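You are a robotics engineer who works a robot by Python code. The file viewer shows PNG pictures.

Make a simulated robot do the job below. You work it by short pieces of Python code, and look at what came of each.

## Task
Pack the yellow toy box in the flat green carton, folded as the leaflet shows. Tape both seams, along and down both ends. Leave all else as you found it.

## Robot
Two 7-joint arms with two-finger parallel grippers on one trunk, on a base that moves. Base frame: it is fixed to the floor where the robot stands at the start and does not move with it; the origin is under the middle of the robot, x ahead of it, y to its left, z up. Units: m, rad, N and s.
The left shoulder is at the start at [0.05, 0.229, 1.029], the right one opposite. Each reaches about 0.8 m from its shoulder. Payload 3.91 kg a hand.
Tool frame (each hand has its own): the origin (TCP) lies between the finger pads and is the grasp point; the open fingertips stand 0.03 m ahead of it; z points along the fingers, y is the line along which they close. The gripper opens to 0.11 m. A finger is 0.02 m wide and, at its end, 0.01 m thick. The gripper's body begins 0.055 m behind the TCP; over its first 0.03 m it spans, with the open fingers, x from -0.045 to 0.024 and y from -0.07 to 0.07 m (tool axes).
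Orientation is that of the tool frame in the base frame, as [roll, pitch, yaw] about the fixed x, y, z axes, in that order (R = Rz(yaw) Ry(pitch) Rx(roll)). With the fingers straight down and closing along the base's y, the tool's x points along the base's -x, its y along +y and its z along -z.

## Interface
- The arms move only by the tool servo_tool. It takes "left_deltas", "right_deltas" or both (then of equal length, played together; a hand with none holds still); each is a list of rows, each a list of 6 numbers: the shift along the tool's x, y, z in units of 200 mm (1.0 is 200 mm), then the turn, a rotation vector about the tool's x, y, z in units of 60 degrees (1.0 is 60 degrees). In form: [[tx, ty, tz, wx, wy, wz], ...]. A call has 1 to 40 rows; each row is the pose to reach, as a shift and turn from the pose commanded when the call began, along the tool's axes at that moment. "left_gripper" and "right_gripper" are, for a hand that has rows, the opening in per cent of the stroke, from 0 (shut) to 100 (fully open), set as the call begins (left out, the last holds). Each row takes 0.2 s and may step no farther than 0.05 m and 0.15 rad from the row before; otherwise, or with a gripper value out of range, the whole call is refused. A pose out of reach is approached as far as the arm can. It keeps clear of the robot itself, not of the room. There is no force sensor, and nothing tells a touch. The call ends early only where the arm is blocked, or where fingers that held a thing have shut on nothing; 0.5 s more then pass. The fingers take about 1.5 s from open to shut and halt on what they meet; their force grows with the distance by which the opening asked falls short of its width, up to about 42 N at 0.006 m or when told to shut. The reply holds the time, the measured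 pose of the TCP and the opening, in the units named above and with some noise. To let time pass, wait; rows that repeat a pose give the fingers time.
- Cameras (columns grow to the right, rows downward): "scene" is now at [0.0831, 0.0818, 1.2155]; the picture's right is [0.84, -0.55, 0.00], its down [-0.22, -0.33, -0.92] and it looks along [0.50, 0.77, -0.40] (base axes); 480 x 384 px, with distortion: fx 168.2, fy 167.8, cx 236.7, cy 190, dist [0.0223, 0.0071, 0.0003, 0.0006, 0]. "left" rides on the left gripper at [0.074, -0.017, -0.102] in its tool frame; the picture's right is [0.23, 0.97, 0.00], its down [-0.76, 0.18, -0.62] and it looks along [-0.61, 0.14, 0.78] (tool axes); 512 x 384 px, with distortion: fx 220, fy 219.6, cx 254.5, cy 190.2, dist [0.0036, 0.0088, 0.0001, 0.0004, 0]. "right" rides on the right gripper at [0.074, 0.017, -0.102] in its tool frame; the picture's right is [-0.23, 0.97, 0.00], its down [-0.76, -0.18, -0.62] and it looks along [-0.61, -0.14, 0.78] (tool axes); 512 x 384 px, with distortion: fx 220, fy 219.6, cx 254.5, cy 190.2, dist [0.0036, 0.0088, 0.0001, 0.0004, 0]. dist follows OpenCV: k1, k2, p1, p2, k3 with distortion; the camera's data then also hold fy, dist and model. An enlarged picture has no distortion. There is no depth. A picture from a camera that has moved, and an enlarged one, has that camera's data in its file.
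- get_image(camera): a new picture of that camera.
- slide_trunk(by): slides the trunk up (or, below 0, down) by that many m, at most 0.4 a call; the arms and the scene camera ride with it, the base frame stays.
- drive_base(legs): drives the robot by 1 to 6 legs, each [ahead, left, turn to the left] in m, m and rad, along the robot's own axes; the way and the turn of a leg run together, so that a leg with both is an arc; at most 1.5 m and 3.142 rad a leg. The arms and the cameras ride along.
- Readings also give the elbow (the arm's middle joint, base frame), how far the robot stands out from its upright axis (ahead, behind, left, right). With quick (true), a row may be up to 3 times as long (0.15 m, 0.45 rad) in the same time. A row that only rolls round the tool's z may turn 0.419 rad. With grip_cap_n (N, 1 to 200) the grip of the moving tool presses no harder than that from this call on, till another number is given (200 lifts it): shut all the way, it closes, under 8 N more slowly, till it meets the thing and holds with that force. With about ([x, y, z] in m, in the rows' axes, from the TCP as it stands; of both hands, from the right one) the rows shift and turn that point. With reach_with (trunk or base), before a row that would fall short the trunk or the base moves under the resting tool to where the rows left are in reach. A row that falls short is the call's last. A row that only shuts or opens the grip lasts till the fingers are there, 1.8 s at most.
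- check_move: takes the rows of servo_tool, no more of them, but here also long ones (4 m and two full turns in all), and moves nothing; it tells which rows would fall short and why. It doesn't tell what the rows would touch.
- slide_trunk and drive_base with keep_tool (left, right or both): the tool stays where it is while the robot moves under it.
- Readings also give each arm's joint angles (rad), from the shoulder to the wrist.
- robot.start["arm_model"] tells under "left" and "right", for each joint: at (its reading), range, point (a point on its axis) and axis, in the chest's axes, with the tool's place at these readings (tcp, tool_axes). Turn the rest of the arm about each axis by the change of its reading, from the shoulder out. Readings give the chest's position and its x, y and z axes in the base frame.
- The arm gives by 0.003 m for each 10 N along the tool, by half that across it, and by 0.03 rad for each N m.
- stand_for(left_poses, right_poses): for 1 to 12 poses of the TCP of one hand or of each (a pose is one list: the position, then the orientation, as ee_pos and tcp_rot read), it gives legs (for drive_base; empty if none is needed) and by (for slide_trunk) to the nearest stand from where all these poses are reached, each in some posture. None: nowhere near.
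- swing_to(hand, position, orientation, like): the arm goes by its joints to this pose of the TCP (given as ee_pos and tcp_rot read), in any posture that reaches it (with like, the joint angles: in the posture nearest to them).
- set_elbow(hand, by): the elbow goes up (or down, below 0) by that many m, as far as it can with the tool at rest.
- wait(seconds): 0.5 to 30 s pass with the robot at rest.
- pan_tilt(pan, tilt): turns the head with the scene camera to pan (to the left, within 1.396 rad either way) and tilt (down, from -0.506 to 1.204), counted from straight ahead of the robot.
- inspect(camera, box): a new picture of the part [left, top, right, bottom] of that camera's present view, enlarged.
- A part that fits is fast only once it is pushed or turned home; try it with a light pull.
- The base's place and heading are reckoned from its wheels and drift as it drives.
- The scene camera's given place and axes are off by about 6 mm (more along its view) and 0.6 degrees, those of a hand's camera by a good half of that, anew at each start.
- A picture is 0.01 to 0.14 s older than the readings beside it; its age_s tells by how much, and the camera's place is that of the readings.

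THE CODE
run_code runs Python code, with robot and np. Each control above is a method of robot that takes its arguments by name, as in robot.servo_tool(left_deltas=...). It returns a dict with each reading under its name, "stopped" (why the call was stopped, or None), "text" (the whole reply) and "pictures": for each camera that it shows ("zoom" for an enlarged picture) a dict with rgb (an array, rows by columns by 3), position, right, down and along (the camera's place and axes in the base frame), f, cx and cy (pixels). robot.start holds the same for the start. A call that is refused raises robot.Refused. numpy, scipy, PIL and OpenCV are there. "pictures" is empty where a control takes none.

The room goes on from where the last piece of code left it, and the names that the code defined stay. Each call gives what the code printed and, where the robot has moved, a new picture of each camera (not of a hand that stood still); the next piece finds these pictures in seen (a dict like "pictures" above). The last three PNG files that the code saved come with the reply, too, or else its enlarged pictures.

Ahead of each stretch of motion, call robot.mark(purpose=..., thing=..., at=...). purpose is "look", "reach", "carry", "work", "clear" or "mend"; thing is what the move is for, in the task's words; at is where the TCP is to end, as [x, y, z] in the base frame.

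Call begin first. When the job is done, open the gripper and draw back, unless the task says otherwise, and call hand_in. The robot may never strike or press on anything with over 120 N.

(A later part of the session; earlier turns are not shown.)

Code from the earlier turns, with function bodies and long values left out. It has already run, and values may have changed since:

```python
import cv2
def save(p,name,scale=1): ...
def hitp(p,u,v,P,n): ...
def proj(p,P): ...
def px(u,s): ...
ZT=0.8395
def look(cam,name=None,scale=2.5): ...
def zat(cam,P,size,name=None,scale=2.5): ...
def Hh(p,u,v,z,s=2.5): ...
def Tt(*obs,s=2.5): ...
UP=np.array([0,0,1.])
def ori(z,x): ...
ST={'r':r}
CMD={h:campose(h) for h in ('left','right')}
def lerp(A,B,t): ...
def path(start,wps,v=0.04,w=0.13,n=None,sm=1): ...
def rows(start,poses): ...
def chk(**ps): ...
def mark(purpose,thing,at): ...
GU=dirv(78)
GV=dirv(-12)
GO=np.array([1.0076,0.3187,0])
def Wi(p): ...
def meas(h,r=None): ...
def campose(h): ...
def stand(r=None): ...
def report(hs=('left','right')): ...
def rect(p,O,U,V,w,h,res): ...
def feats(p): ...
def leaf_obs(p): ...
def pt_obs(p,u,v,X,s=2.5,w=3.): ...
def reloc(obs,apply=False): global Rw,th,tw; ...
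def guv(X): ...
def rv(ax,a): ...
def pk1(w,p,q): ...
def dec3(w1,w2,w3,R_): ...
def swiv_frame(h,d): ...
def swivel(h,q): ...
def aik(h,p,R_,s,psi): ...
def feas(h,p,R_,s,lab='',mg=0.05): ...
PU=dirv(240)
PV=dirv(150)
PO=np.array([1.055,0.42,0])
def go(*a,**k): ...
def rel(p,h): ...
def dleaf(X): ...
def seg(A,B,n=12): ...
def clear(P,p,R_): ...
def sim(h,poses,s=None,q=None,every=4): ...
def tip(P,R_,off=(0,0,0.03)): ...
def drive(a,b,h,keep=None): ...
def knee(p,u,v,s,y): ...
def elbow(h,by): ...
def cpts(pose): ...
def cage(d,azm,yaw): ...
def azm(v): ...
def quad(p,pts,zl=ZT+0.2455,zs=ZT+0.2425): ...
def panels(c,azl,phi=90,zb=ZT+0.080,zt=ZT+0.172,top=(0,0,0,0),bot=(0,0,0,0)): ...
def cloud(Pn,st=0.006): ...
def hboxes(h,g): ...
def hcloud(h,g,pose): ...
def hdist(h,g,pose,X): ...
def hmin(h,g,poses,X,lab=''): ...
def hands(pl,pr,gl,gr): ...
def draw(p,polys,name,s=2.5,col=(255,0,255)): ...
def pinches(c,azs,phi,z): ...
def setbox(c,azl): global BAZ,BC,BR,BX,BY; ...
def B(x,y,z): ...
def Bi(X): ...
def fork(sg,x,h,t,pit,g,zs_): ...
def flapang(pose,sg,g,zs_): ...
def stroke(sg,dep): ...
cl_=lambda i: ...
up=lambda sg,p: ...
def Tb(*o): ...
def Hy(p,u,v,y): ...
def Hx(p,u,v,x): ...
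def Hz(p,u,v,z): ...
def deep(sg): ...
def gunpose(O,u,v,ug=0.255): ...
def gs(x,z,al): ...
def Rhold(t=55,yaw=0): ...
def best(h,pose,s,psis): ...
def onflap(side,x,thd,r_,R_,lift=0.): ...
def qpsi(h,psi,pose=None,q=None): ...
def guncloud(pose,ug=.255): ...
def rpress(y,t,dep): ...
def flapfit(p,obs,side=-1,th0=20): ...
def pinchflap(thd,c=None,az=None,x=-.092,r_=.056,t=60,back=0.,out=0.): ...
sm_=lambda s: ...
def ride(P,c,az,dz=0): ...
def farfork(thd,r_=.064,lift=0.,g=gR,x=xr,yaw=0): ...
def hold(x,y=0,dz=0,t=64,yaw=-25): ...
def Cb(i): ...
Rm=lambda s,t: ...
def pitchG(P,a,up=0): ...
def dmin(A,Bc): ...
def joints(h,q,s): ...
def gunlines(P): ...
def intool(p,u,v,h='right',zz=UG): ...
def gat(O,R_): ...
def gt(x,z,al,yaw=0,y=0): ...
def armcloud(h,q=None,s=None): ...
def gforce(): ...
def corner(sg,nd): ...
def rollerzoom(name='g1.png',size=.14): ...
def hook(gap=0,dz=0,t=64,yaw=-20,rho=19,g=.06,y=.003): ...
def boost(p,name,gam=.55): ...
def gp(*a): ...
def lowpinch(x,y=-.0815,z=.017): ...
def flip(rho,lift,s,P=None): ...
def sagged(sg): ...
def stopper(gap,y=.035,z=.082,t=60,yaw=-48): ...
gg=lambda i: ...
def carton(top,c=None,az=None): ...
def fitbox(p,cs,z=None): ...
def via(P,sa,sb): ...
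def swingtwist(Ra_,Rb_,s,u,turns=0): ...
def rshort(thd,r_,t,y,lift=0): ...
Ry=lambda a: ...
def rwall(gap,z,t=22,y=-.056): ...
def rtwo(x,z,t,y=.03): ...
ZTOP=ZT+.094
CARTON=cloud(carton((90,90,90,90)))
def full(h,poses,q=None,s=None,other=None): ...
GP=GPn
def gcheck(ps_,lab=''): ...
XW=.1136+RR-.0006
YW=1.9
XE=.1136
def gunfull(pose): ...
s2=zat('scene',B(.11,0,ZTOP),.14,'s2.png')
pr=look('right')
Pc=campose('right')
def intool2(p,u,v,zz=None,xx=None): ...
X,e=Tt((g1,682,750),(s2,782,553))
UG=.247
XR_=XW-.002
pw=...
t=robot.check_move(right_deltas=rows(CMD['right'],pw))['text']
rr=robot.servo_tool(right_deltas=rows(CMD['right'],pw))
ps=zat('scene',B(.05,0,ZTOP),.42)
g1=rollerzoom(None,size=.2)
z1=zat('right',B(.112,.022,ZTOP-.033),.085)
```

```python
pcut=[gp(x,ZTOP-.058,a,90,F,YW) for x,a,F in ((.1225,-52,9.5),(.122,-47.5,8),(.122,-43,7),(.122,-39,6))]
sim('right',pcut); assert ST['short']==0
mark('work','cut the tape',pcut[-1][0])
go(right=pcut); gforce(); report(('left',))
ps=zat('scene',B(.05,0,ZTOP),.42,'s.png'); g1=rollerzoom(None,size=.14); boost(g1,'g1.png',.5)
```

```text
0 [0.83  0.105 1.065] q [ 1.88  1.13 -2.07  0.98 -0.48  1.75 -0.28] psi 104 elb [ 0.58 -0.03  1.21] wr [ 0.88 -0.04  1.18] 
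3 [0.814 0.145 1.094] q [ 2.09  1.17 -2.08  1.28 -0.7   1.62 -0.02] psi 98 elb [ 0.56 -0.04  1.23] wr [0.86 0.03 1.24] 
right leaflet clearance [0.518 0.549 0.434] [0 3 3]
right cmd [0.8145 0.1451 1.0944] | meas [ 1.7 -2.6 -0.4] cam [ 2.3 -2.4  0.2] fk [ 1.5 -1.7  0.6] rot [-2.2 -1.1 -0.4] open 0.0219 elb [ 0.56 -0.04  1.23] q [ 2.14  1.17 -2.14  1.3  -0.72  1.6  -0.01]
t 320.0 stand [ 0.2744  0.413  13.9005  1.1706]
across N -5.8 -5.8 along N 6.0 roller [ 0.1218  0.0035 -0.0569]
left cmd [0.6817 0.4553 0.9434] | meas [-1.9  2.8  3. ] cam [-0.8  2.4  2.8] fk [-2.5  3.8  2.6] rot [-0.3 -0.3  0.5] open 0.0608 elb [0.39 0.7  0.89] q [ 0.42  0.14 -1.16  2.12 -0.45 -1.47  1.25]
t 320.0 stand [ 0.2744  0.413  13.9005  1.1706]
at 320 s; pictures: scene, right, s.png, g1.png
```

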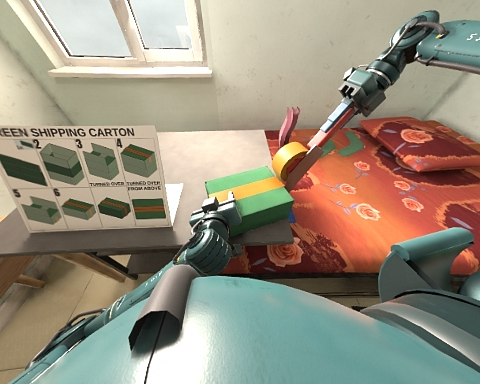

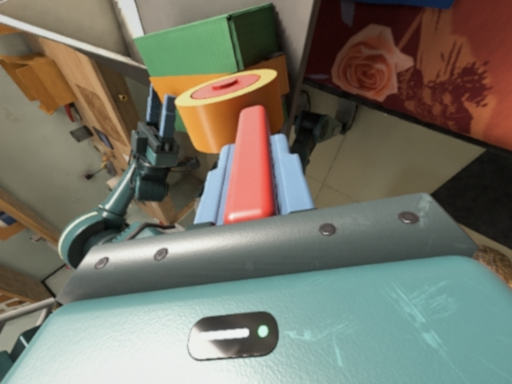

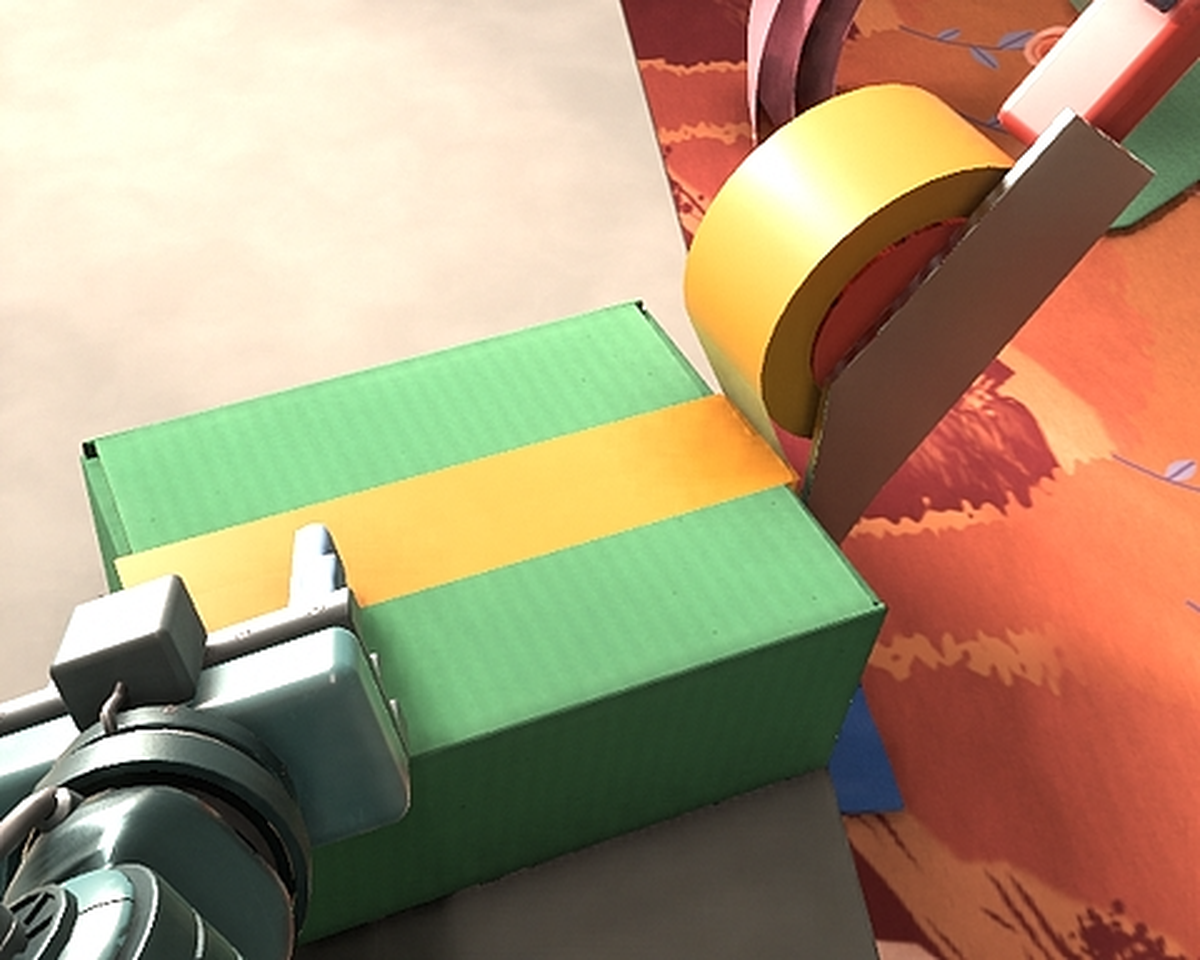

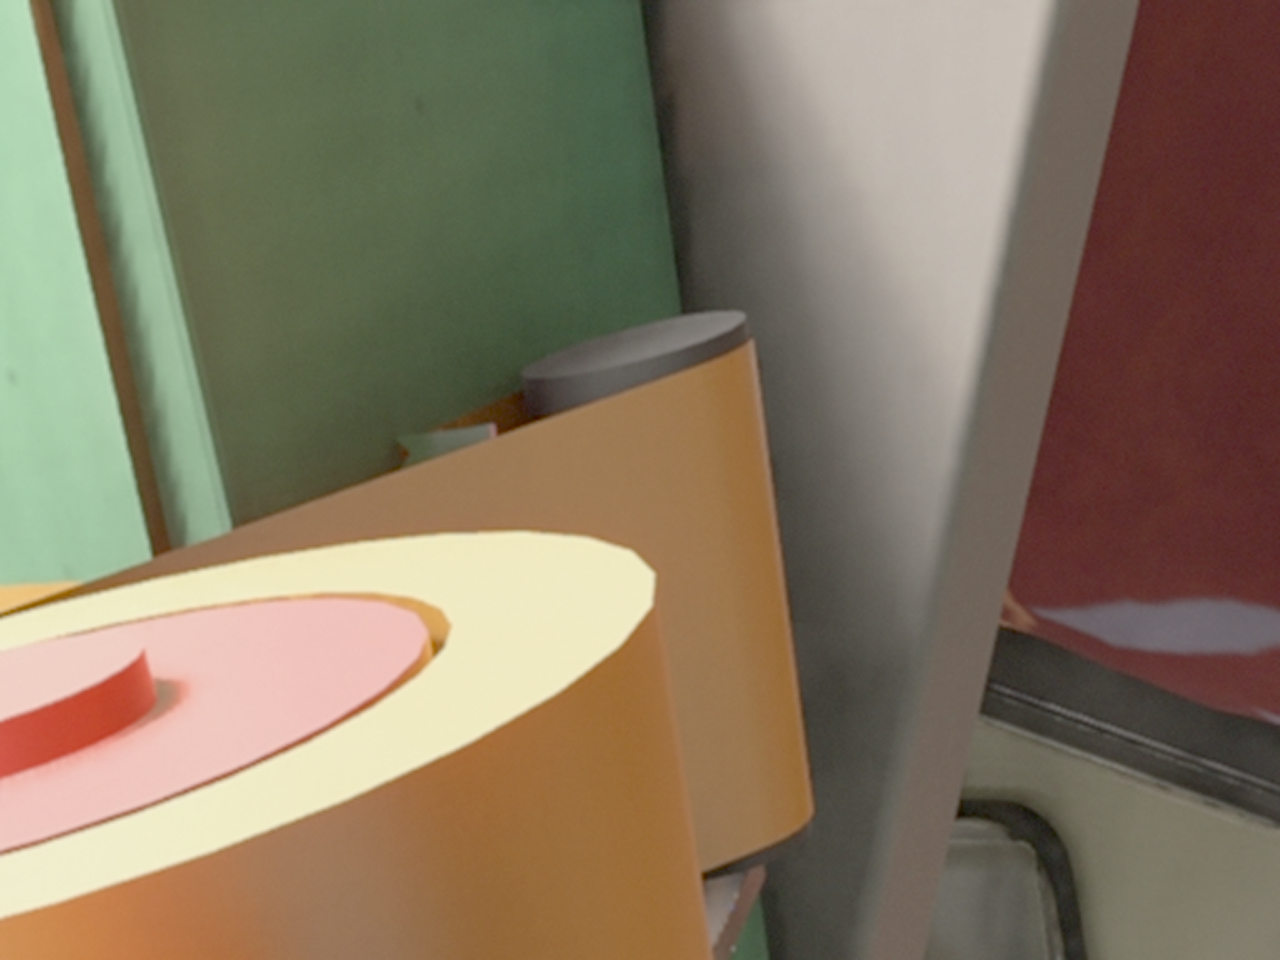

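```python
pb=[gp(.127,ZTOP-.054,-40,90,0,YW),gp(.152,ZTOP-.046,-43,90,0,YW)]
sim('right',pb); assert ST['short']==0
mark('clear','tape gun off the carton',pb[-1][0])
go(right=pb); gforce(); report(('left',))
ps=zat('scene',B(.05,0,ZTOP),.42,'s.png'); g1=rollerzoom(None,size=.22); boost(g1,'g1.png',.55); s2=zat('scene',B(.14,0,ZTOP-.03),.14,'s2.png')
```

```text
0 [0.82  0.128 1.092] q [ 2.1   1.16 -2.14  1.21 -0.66  1.65 -0.09] psi 100 elb [ 0.57 -0.04  1.23] wr [0.86 0.01 1.24] 
1 [0.832 0.094 1.093] q [ 2.04  1.13 -2.13  1.01 -0.61  1.76 -0.21] psi 102 elb [ 0.58 -0.03  1.23] wr [ 0.88 -0.03  1.23] 
right leaflet clearance [0.518 0.568 0.451] [0 0 0]
right cmd [0.8319 0.0942 1.0926] | meas [-0.7  0.8 -0.3] cam [-0.5 -0.  -0.4] fk [-0.7  1.7 -0.5] rot [-0.  -0.1  0.2] open 0.0219 elb [ 0.58 -0.03  1.22] q [ 2.03  1.13 -2.11  1.02 -0.62  1.76 -0.21]
t 320.9 stand [ 0.2745  0.4131 13.9005  1.1706]
across N -0.1 0.0 along N -2.0 roller [ 0.1489 -0.0008 -0.0444]
left cmd [0.6817 0.4553 0.9434] | meas [-1.3  1.6  3.5] cam [-0.6  1.6  2.7] fk [-2.4  3.5  2.5] rot [-0.5 -0.3  0.2] open 0.0607 elb [0.39 0.7  0.89] q [ 0.43  0.14 -1.17  2.12 -0.44 -1.46  1.25]
t 320.9 stand [ 0.2745  0.4131 13.9005  1.1706]
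at 321 s; pictures: scene, right, s.png, g1.png, s2.png
```

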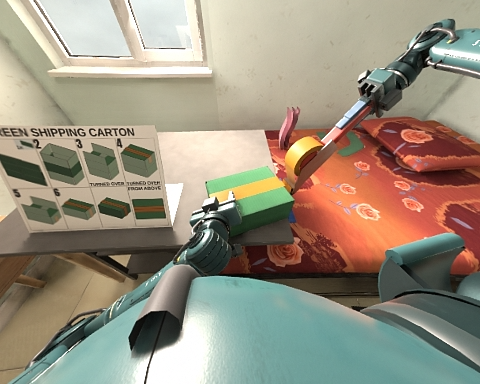

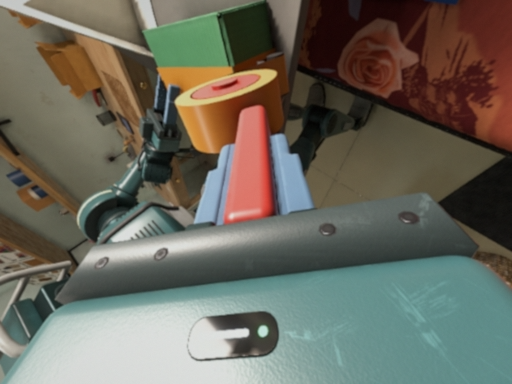

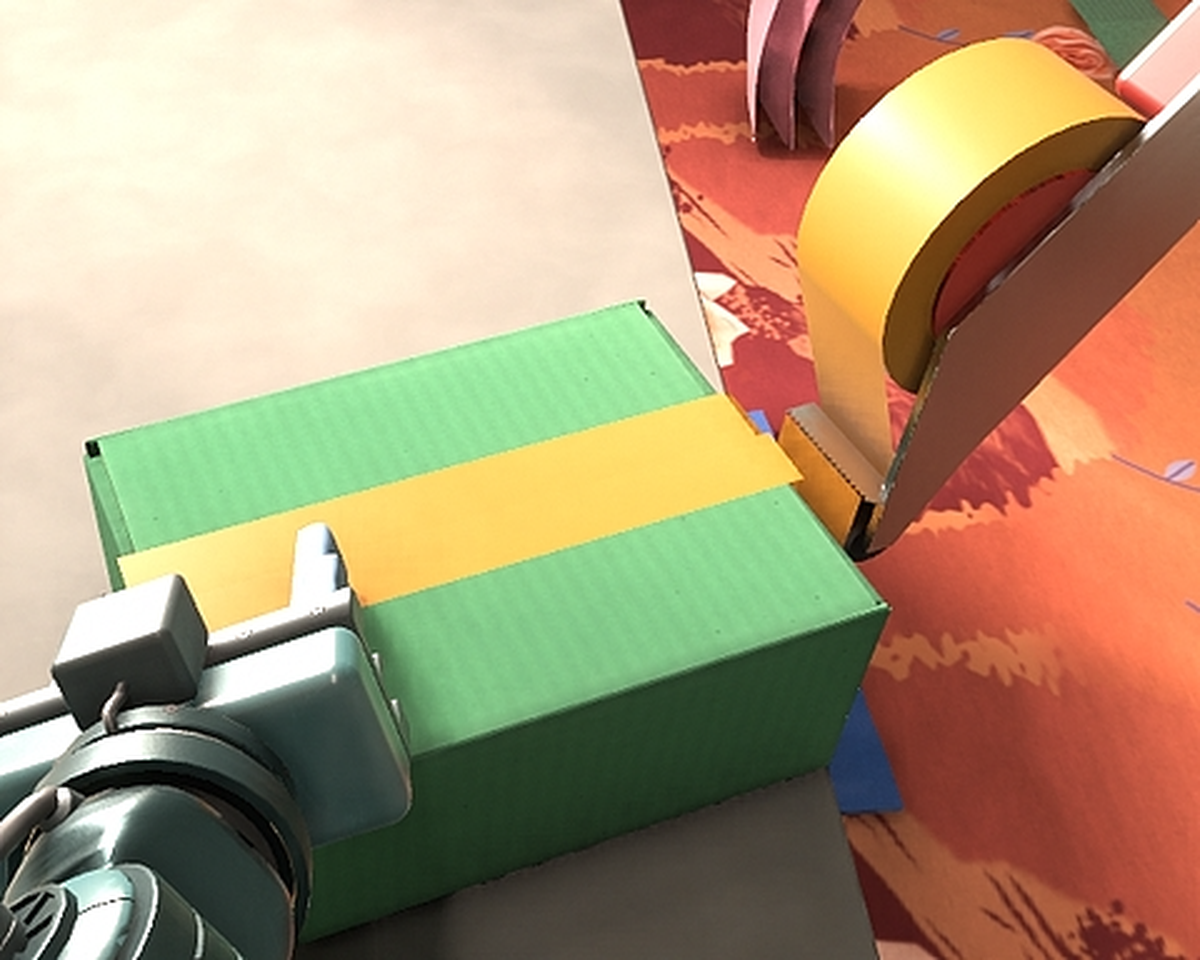

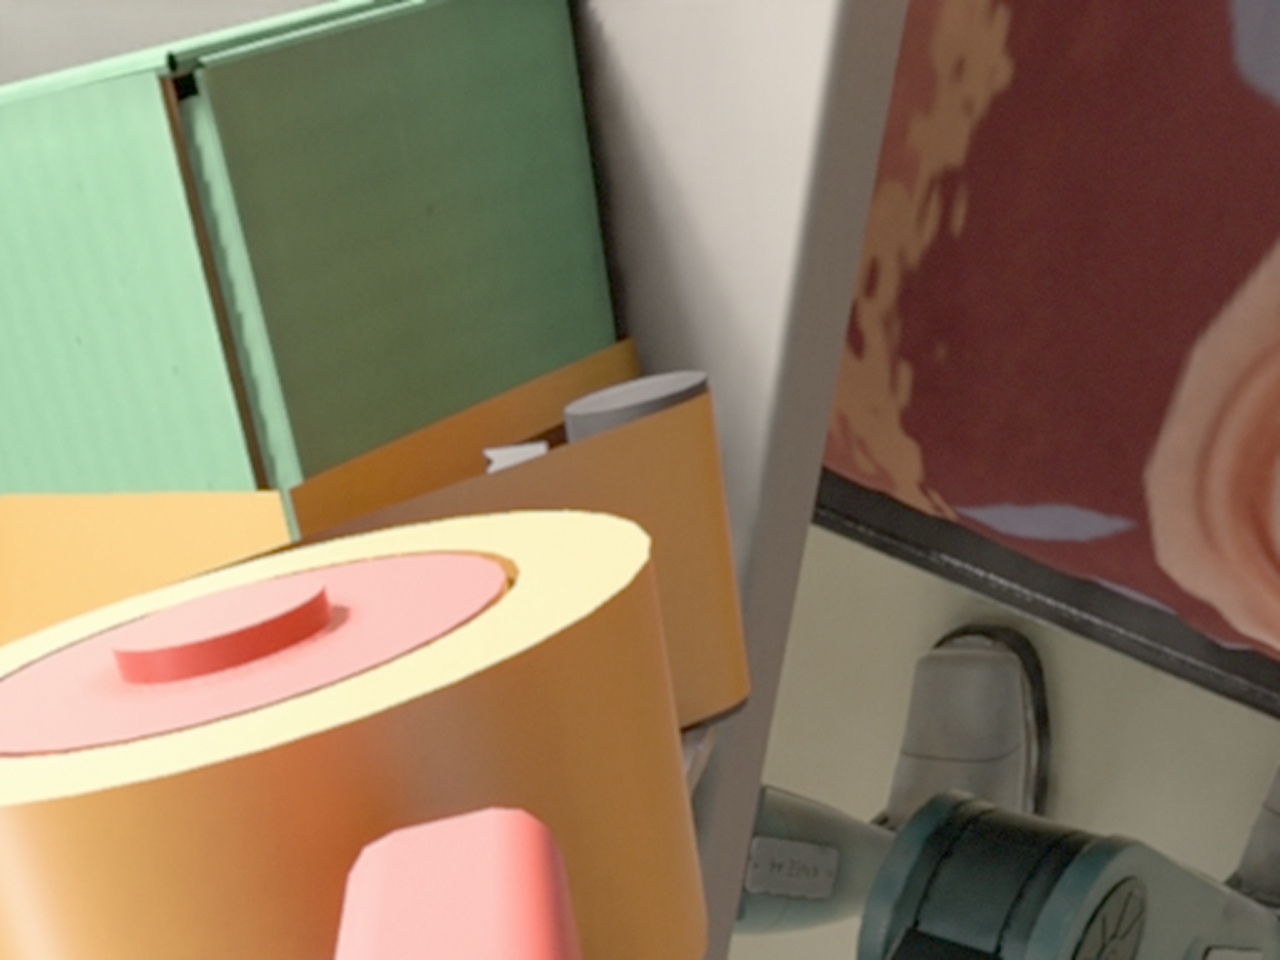

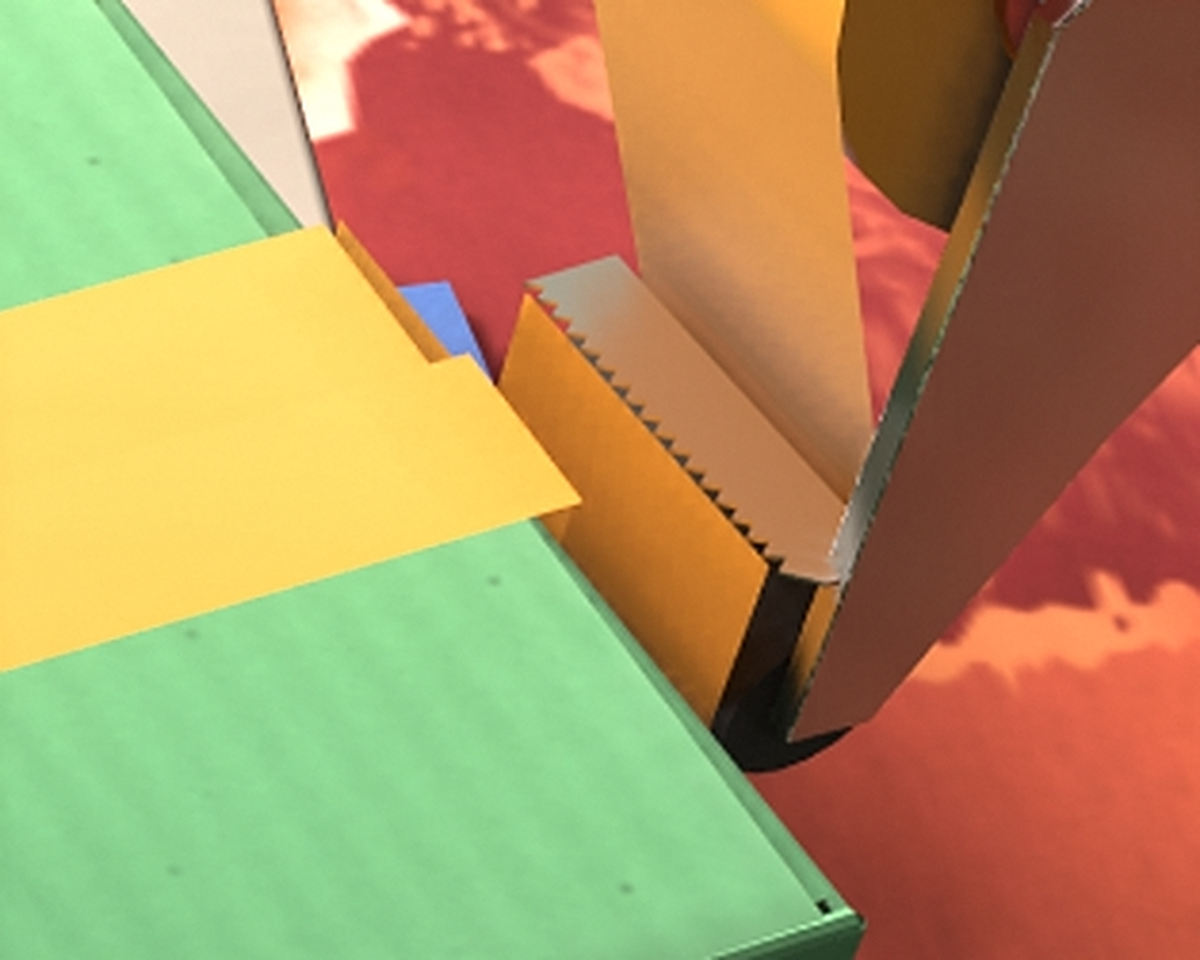

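```python
z1=zat('right',B(.112,.02,ZTOP-.047),.095)
im=z1['rgb'].astype(float); im=cv2.GaussianBlur(im,(0,0),1.2); r_=np.clip((im[...,0]-40)/(140-40),0,1)*255; save(cv2.resize(np.dstack([r_,np.clip((im[...,1]-15)/60,0,1)*255,np.clip(im[...,2]/30,0,1)*255]).astype(np.uint8),None,fx=2.5,fy=2.5),'z1.png')
print([ (z,((proj(z1,B(.112,.018,ZT+z))+.5)*2.5).round()) for z in (.094,.074,.06,.054,.034,0)])
GH=GO+.193*GU+.032*GV; GH=np.array([GH[0],GH[1],.880]); PR=PO+.193*PU+.032*PV; PR=np.array([PR[0],PR[1],.880]); print(GO,GU,GH,PR)
def allik(h,pose,s,psis):
    o=[(round(x[0],2),psi,x[1].round(2)) for psi in psis for x in aik(h,*pose,s,psi) if x[1][5]>0 and x[1][2]<-0.6 and x[1][0]>0.5]
    return o
for s in (stand(),[.2745,.413,45,1.17],[.2745,.413,60,1.17],[.28,.48,50,1.17],[.28,.52,50,1.17],[.28,.56,55,1.17],[.28,.56,45,1.17],[.28,.6,40,1.17]):
    s=np.array(s); print(s,'\n  park',allik('right',(PR,ori(-UP,-PU)),s,(115,)),'\n  home',allik('right',(GH,ori(-UP,-GU)),s,(115,)),allik('right',(GH,ori(-UP,GU)),s,(115,)))
```

```text
[(0.094, array([200., 711.])), (0.074, array([398., 622.])), (0.06, array([529., 563.])), (0.054, array([584., 539.])), (0.034, array([759., 460.])), (0, array([1035.,  336.]))]
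[1.0076 0.3187 0.    ] [0.2079 0.9781 0.    ] [1.079  0.5008 0.88  ] [0.9308 0.2689 0.88  ]
[ 0.2745  0.4131 13.9005  1.1706] 
  park [(np.float64(0.51), 115, array([ 1.59,  0.53, -2.05,  0.91, -1.25,  1.22, -0.48]))] 
  home [] []
[ 0.2745  0.413  45.      1.17  ] 
  park [(np.float64(-0.47), 115, array([ 2.57,  1.42, -3.03,  1.52, -1.41,  1.11, -0.3 ]))] 
  home [] []
[ 0.2745  0.413  60.      1.17  ] 
  park [(np.float64(0.62), 115, array([ 1.19,  1.95, -1.68,  1.62, -1.44,  1.1 , -0.37]))] 
  home [(np.float64(0.18), 115, array([ 1.39,  0.87, -1.88,  0.21, -1.15,  1.36,  2.15]))] [(np.float64(0.18), 115, array([ 1.39,  0.87, -1.88,  0.21, -1.15,  1.36, -0.99]))]
[ 0.28  0.48 50.    1.17] 
  park [(np.float64(0.75), 115, array([ 1.01,  1.81, -1.49,  1.54, -1.41,  1.11, -0.48]))] 
  home [] []
[ 0.28  0.52 50.    1.17] 
  park [(np.float64(0.7), 115, array([ 1.14,  1.86, -1.63,  1.49, -1.4 ,  1.12, -0.59]))] 
  home [(np.float64(0.35), 115, array([ 1.44,  0.89, -1.92,  0.38, -1.17,  1.33,  2.11]))] [(np.float64(0.35), 115, array([ 1.44,  0.89, -1.92,  0.38, -1.17,  1.33, -1.03]))]
[ 0.28  0.56 55.    1.17] 
  park [(np.float64(0.54), 115, array([ 1.32,  2.03, -1.82,  1.42, -1.38,  1.13, -0.76]))] 
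  home [(np.float64(0.6), 115, array([ 1.48,  1.19, -1.95,  0.63, -1.21,  1.27,  2.14]))] [(np.float64(0.6), 115, array([ 1.48,  1.19, -1.95,  0.63, -1.21,  1.27, -1.  ]))]
[ 0.28  0.56 45.    1.17] 
  park [(np.float64(0.79), 115, array([ 1.03,  1.78, -1.51,  1.4 , -1.37,  1.13, -0.68]))] 
  home [] []
[ 0.28  0.6  40.    1.17] 
  park [(np.float64(0.86), 115, array([ 0.73,  1.69, -1.21,  1.29, -1.34,  1.15, -0.78]))] 
  home [] []
at 321 s; pictures: z1.png
```

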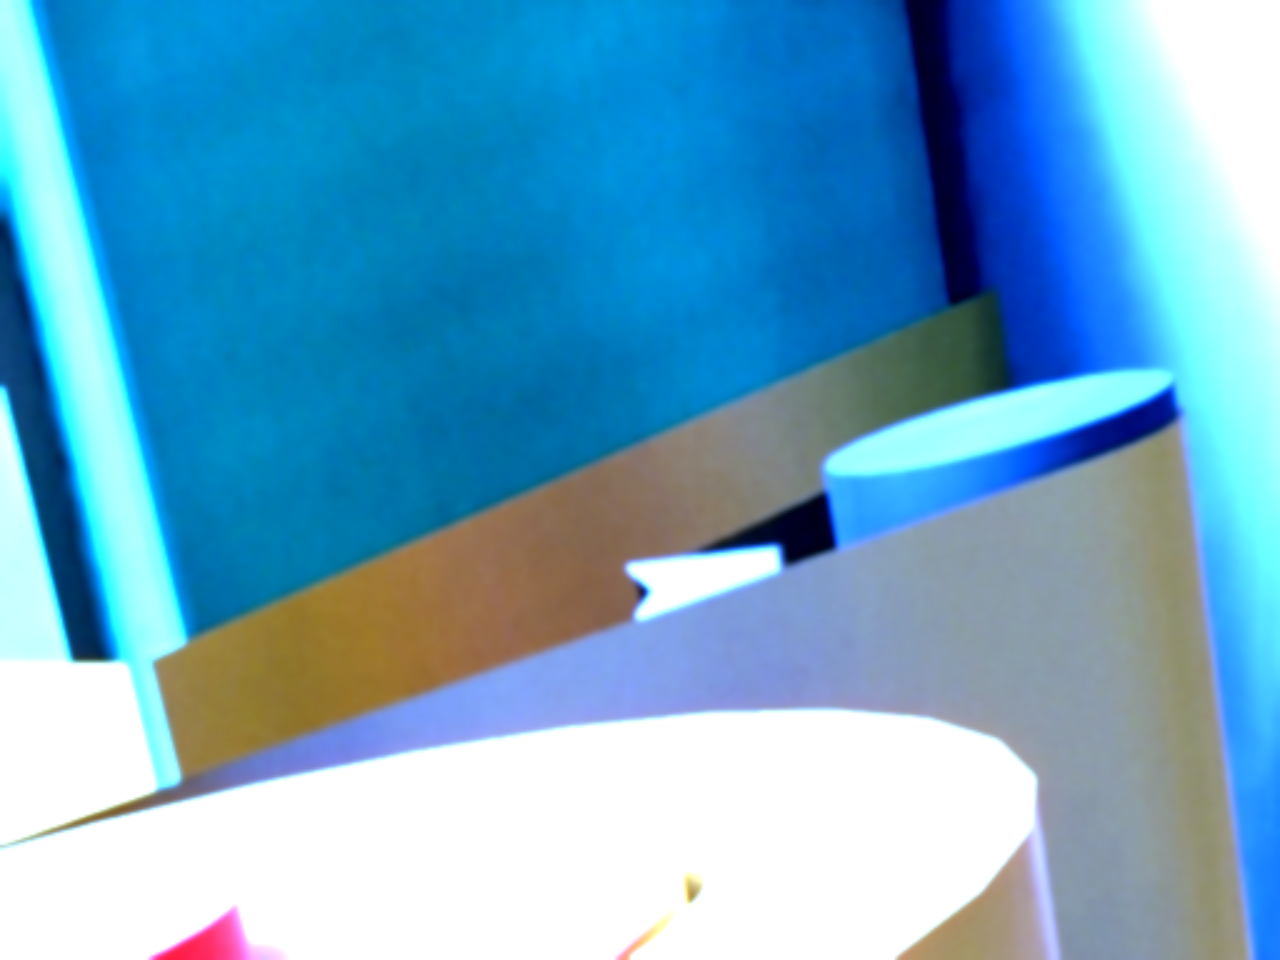

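```python
GPf=(GP[0]+GP[1][:,2]*.003+UP*.001,pitchG(GP,-.8)[1])
C0=CMD['right']
pp=path(C0,[gat([.90,.215,.92],lerp(C0,pitchG(GPf,30),.25)[1]),gat([1.03,.32,.925],pitchG(GPf,25)[1]),pitchG(GPf,5,.025),(GPf[0]+UP*.01,GPf[1])])+[GPf]
LH=hcloud('left',.06,campose('left')); gcheck(pp); hmin('right',.022,pp,CARTON,'carton')
print([round(dmin(gunfull(p),CARTON),3) for p in pp]); print([round(gunfull(p)[:,2].min()-ZT,3) for p in pp])
q=sim('right',pp,every=3)
LR=hook(.085,.055,y=-.055,yaw=-42,rho=12)
lp=path(CMD['left'],[hook(.006,.007),hook(.025,.032,y=-.015,yaw=-26),LR],v=.025)
hmin('left',.06,lp,CARTON,'carton'); ql=sim('left',lp,every=2); chk(left=lp,right=pp)
s0=stand(); S1=np.array([.279,.55,55,s0[3]])
for f in np.linspace(0,1,6):
    s=s0+(S1-s0)*f; P=via(LR,s0,s); X=hcloud('left',.06,P); print(s.round(2),P[0].round(3),'leaf',dleaf(X).min().round(3),'carton',round(dmin(X,CARTON),3),'z',X[:,2].min().round(3),'amax',X[:,0].max().round(3))
```

```text
n 16 carton,leaf,left,table,(bmax),hand-leaf [0.03  0.277 0.188 0.001 0.253 0.397] [10 13 13 15  1 13] bmax 0.433
carton right {'f+': (96, 14), 'f-': (64, 14), 'F+': (100, 15), 'F-': (66, 15), 'body': (75, 15), 'side': (119, 14), 'wrist': (122, 14), 'cam': (138, 14)}
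[np.float64(0.044), np.float64(0.063), np.float64(0.073), np.float64(0.072), np.float64(0.06), np.float64(0.05), np.float64(0.043), np.float64(0.038), np.float64(0.035), np.float64(0.031), np.float64(0.03), np.float64(0.036), np.float64(0.049), np.float64(0.052), np.float64(0.054), np.float64(0.054)]
[np.float64(0.045), np.float64(0.051), np.float64(0.051), np.float64(0.045), np.float64(0.039), np.float64(0.036), np.float64(0.036), np.float64(0.039), np.float64(0.043), np.float64(0.047), np.float64(0.046), np.float64(0.04), np.float64(0.034), np.float64(0.025), np.float64(0.01), np.float64(-0.0)]
0 [0.858 0.086 1.106] q [ 2.01  1.07 -2.08  0.88 -0.62  1.76 -0.34] psi 101 elb [ 0.59 -0.02  1.23] wr [ 0.89 -0.04  1.25] 
3 [0.895 0.086 1.106] q [ 1.99  1.12 -2.02  0.92 -0.64  1.53 -0.6 ] psi 98 elb [ 0.58 -0.03  1.22] wr [ 0.88 -0.04  1.24] 
6 [0.892 0.112 1.069] q [ 1.91  1.31 -1.97  1.27 -0.63  1.12 -0.85] psi 96 elb [ 0.54 -0.06  1.2 ] wr [ 0.84 -0.03  1.19] 
9 [0.891 0.14  1.028] q [ 1.71  1.4  -1.93  1.45 -0.38  0.77 -1.35] psi 100 elb [ 0.52 -0.07  1.17] wr [ 0.81 -0.01  1.11] 
12 [0.9   0.2   0.947] q [ 1.24  1.23 -1.76  1.37  0.36  0.69 -2.18] psi 109 elb [ 0.56 -0.05  1.13] wr [0.81 0.04 0.98] 
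15 [0.903 0.222 0.87 ] q [ 0.94  0.98 -1.64  1.06  0.63  0.95 -2.48] psi 112 elb [ 0.58 -0.    1.06] wr [0.81 0.06 0.87] 
right leaflet clearance [0.517 0.518 0.397] [15 14 13]
carton left {'f+': (14, 0), 'f-': (14, 0), 'F+': (25, 0), 'F-': (25, 0), 'body': (34, 0), 'side': (83, 0), 'wrist': (70, 0), 'cam': (57, 0)}
0 [0.671 0.464 0.96 ] q [ 0.44  0.17 -1.15  2.19 -0.39 -1.49  1.2 ] psi 29 elb [0.39 0.71 0.89] wr [0.5  0.48 1.04] 
2 [0.641 0.486 0.983] q [ 0.45  0.3  -1.12  2.38 -0.24 -1.48  1.1 ] psi 33 elb [0.38 0.75 0.9 ] wr [0.47 0.52 1.07] 
4 [0.607 0.511 0.998] q [ 0.43  0.47 -1.04  2.51 -0.05 -1.37  0.97] psi 39 elb [0.36 0.8  0.92] wr [0.46 0.56 1.08] SHORT 0.013
5 [0.59  0.525 1.005] q [ 0.37  0.52 -0.93  2.51  0.09 -1.25  0.82] psi 39 elb [0.34 0.81 0.92] wr [0.46 0.58 1.07] SHORT 0.034
left leaflet clearance [0.21  0.202 0.125] [0 0 1]
left left hand would fall short: row 5, 6 (row 5: joint 4 at its end (1 is at the shoulder); short by 0.014 m and 0.052 rad; the last pose is in reach with the trunk moved by 0.1 m; with reach_with the robot looks for a place from which the rows are in reach)
right every row is in reach
[ 0.27  0.41 13.9   1.17] [0.59  0.525 1.005] leaf 0.122 carton 0.068 z 0.951 amax 0.632
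[ 0.28  0.44 22.12  1.17] [0.572 0.596 1.005] leaf 0.123 carton 0.121 z 0.951 amax 0.609
[ 0.28  0.47 30.34  1.17] [0.547 0.664 1.005] leaf 0.148 carton 0.189 z 0.951 amax 0.58
[ 0.28  0.5  38.56  1.17] [0.517 0.728 1.005] leaf 0.178 carton 0.258 z 0.951 amax 0.553
[ 0.28  0.52 46.78  1.17] [0.482 0.787 1.005] leaf 0.204 carton 0.326 z 0.951 amax 0.523
[ 0.28  0.55 55.    1.17] [0.443 0.841 1.005] leaf 0.234 carton 0.389 z 0.951 amax 0.488
at 321 s; pictures: scene
```

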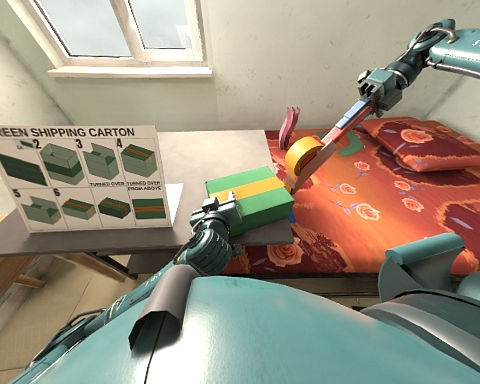

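```python
LR=hook(.05,.032,y=-.028,yaw=-31,rho=17)
lp=path(CMD['left'],[hook(.006,.007),hook(.025,.026,y=-.008,yaw=-25),LR],v=.02)
hmin('left',.06,lp,CARTON,'carton'); ql=sim('left',lp,every=2); assert ST['short']==0
t=robot.check_move(left_deltas=rows(CMD['left'],lp))['text']; print(t); assert 'every row' in t
mark('carry','tape gun',GPf[0])
go(left=lp,right=pp)
ps=zat('scene',B(.03,.08,ZTOP),.6); draw(ps,gunlines(GPf),'s.png'); pr=look('right','r.png'); pl=look('left','l.png')
```

```text
carton left {'f+': (13, 0), 'f-': (12, 0), 'F+': (23, 0), 'F-': (23, 0), 'body': (31, 0), 'side': (81, 0), 'wrist': (67, 0), 'cam': (54, 0)}
0 [0.674 0.465 0.958] q [ 0.44  0.17 -1.15  2.17 -0.39 -1.48  1.2 ] psi 29 elb [0.39 0.71 0.89] wr [0.5  0.47 1.04] 
2 [0.648 0.486 0.975] q [ 0.44  0.29 -1.12  2.34 -0.27 -1.47  1.13] psi 33 elb [0.38 0.75 0.9 ] wr [0.48 0.51 1.06] 
3 [0.632 0.496 0.979] q [ 0.43  0.37 -1.11  2.42 -0.21 -1.44  1.09] psi 35 elb [0.37 0.77 0.91] wr [0.46 0.53 1.06] 
left leaflet clearance [0.209 0.201 0.119] [0 0 2]
every row is in reach
left cmd [0.6317 0.4959 0.9794] | meas [-0.2  1.  -0.6] cam [-0.7  1.3 -1.4] fk [-2.   2.8 -0.9] rot [-0.1  0.2  0.1] open 0.0602 elb [0.37 0.77 0.91] q [ 0.43  0.39 -1.11  2.43 -0.2  -1.44  1.1 ]
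right cmd [0.9033 0.2224 0.8695] | meas [ 0.1  1.4 -0.1] cam [0.2 3.  0.8] fk [-0.6  3.5 -0.8] rot [ 0.2  0.3 -0.1] open 0.0219 elb [ 0.58 -0.    1.05] q [ 0.92  0.98 -1.6   1.07  0.61  0.93 -2.48]
t 324.5 stand [ 0.2744  0.413  13.9005  1.171 ]
at 325 s; pictures: scene, right, left, s.png, r.png, l.png
```

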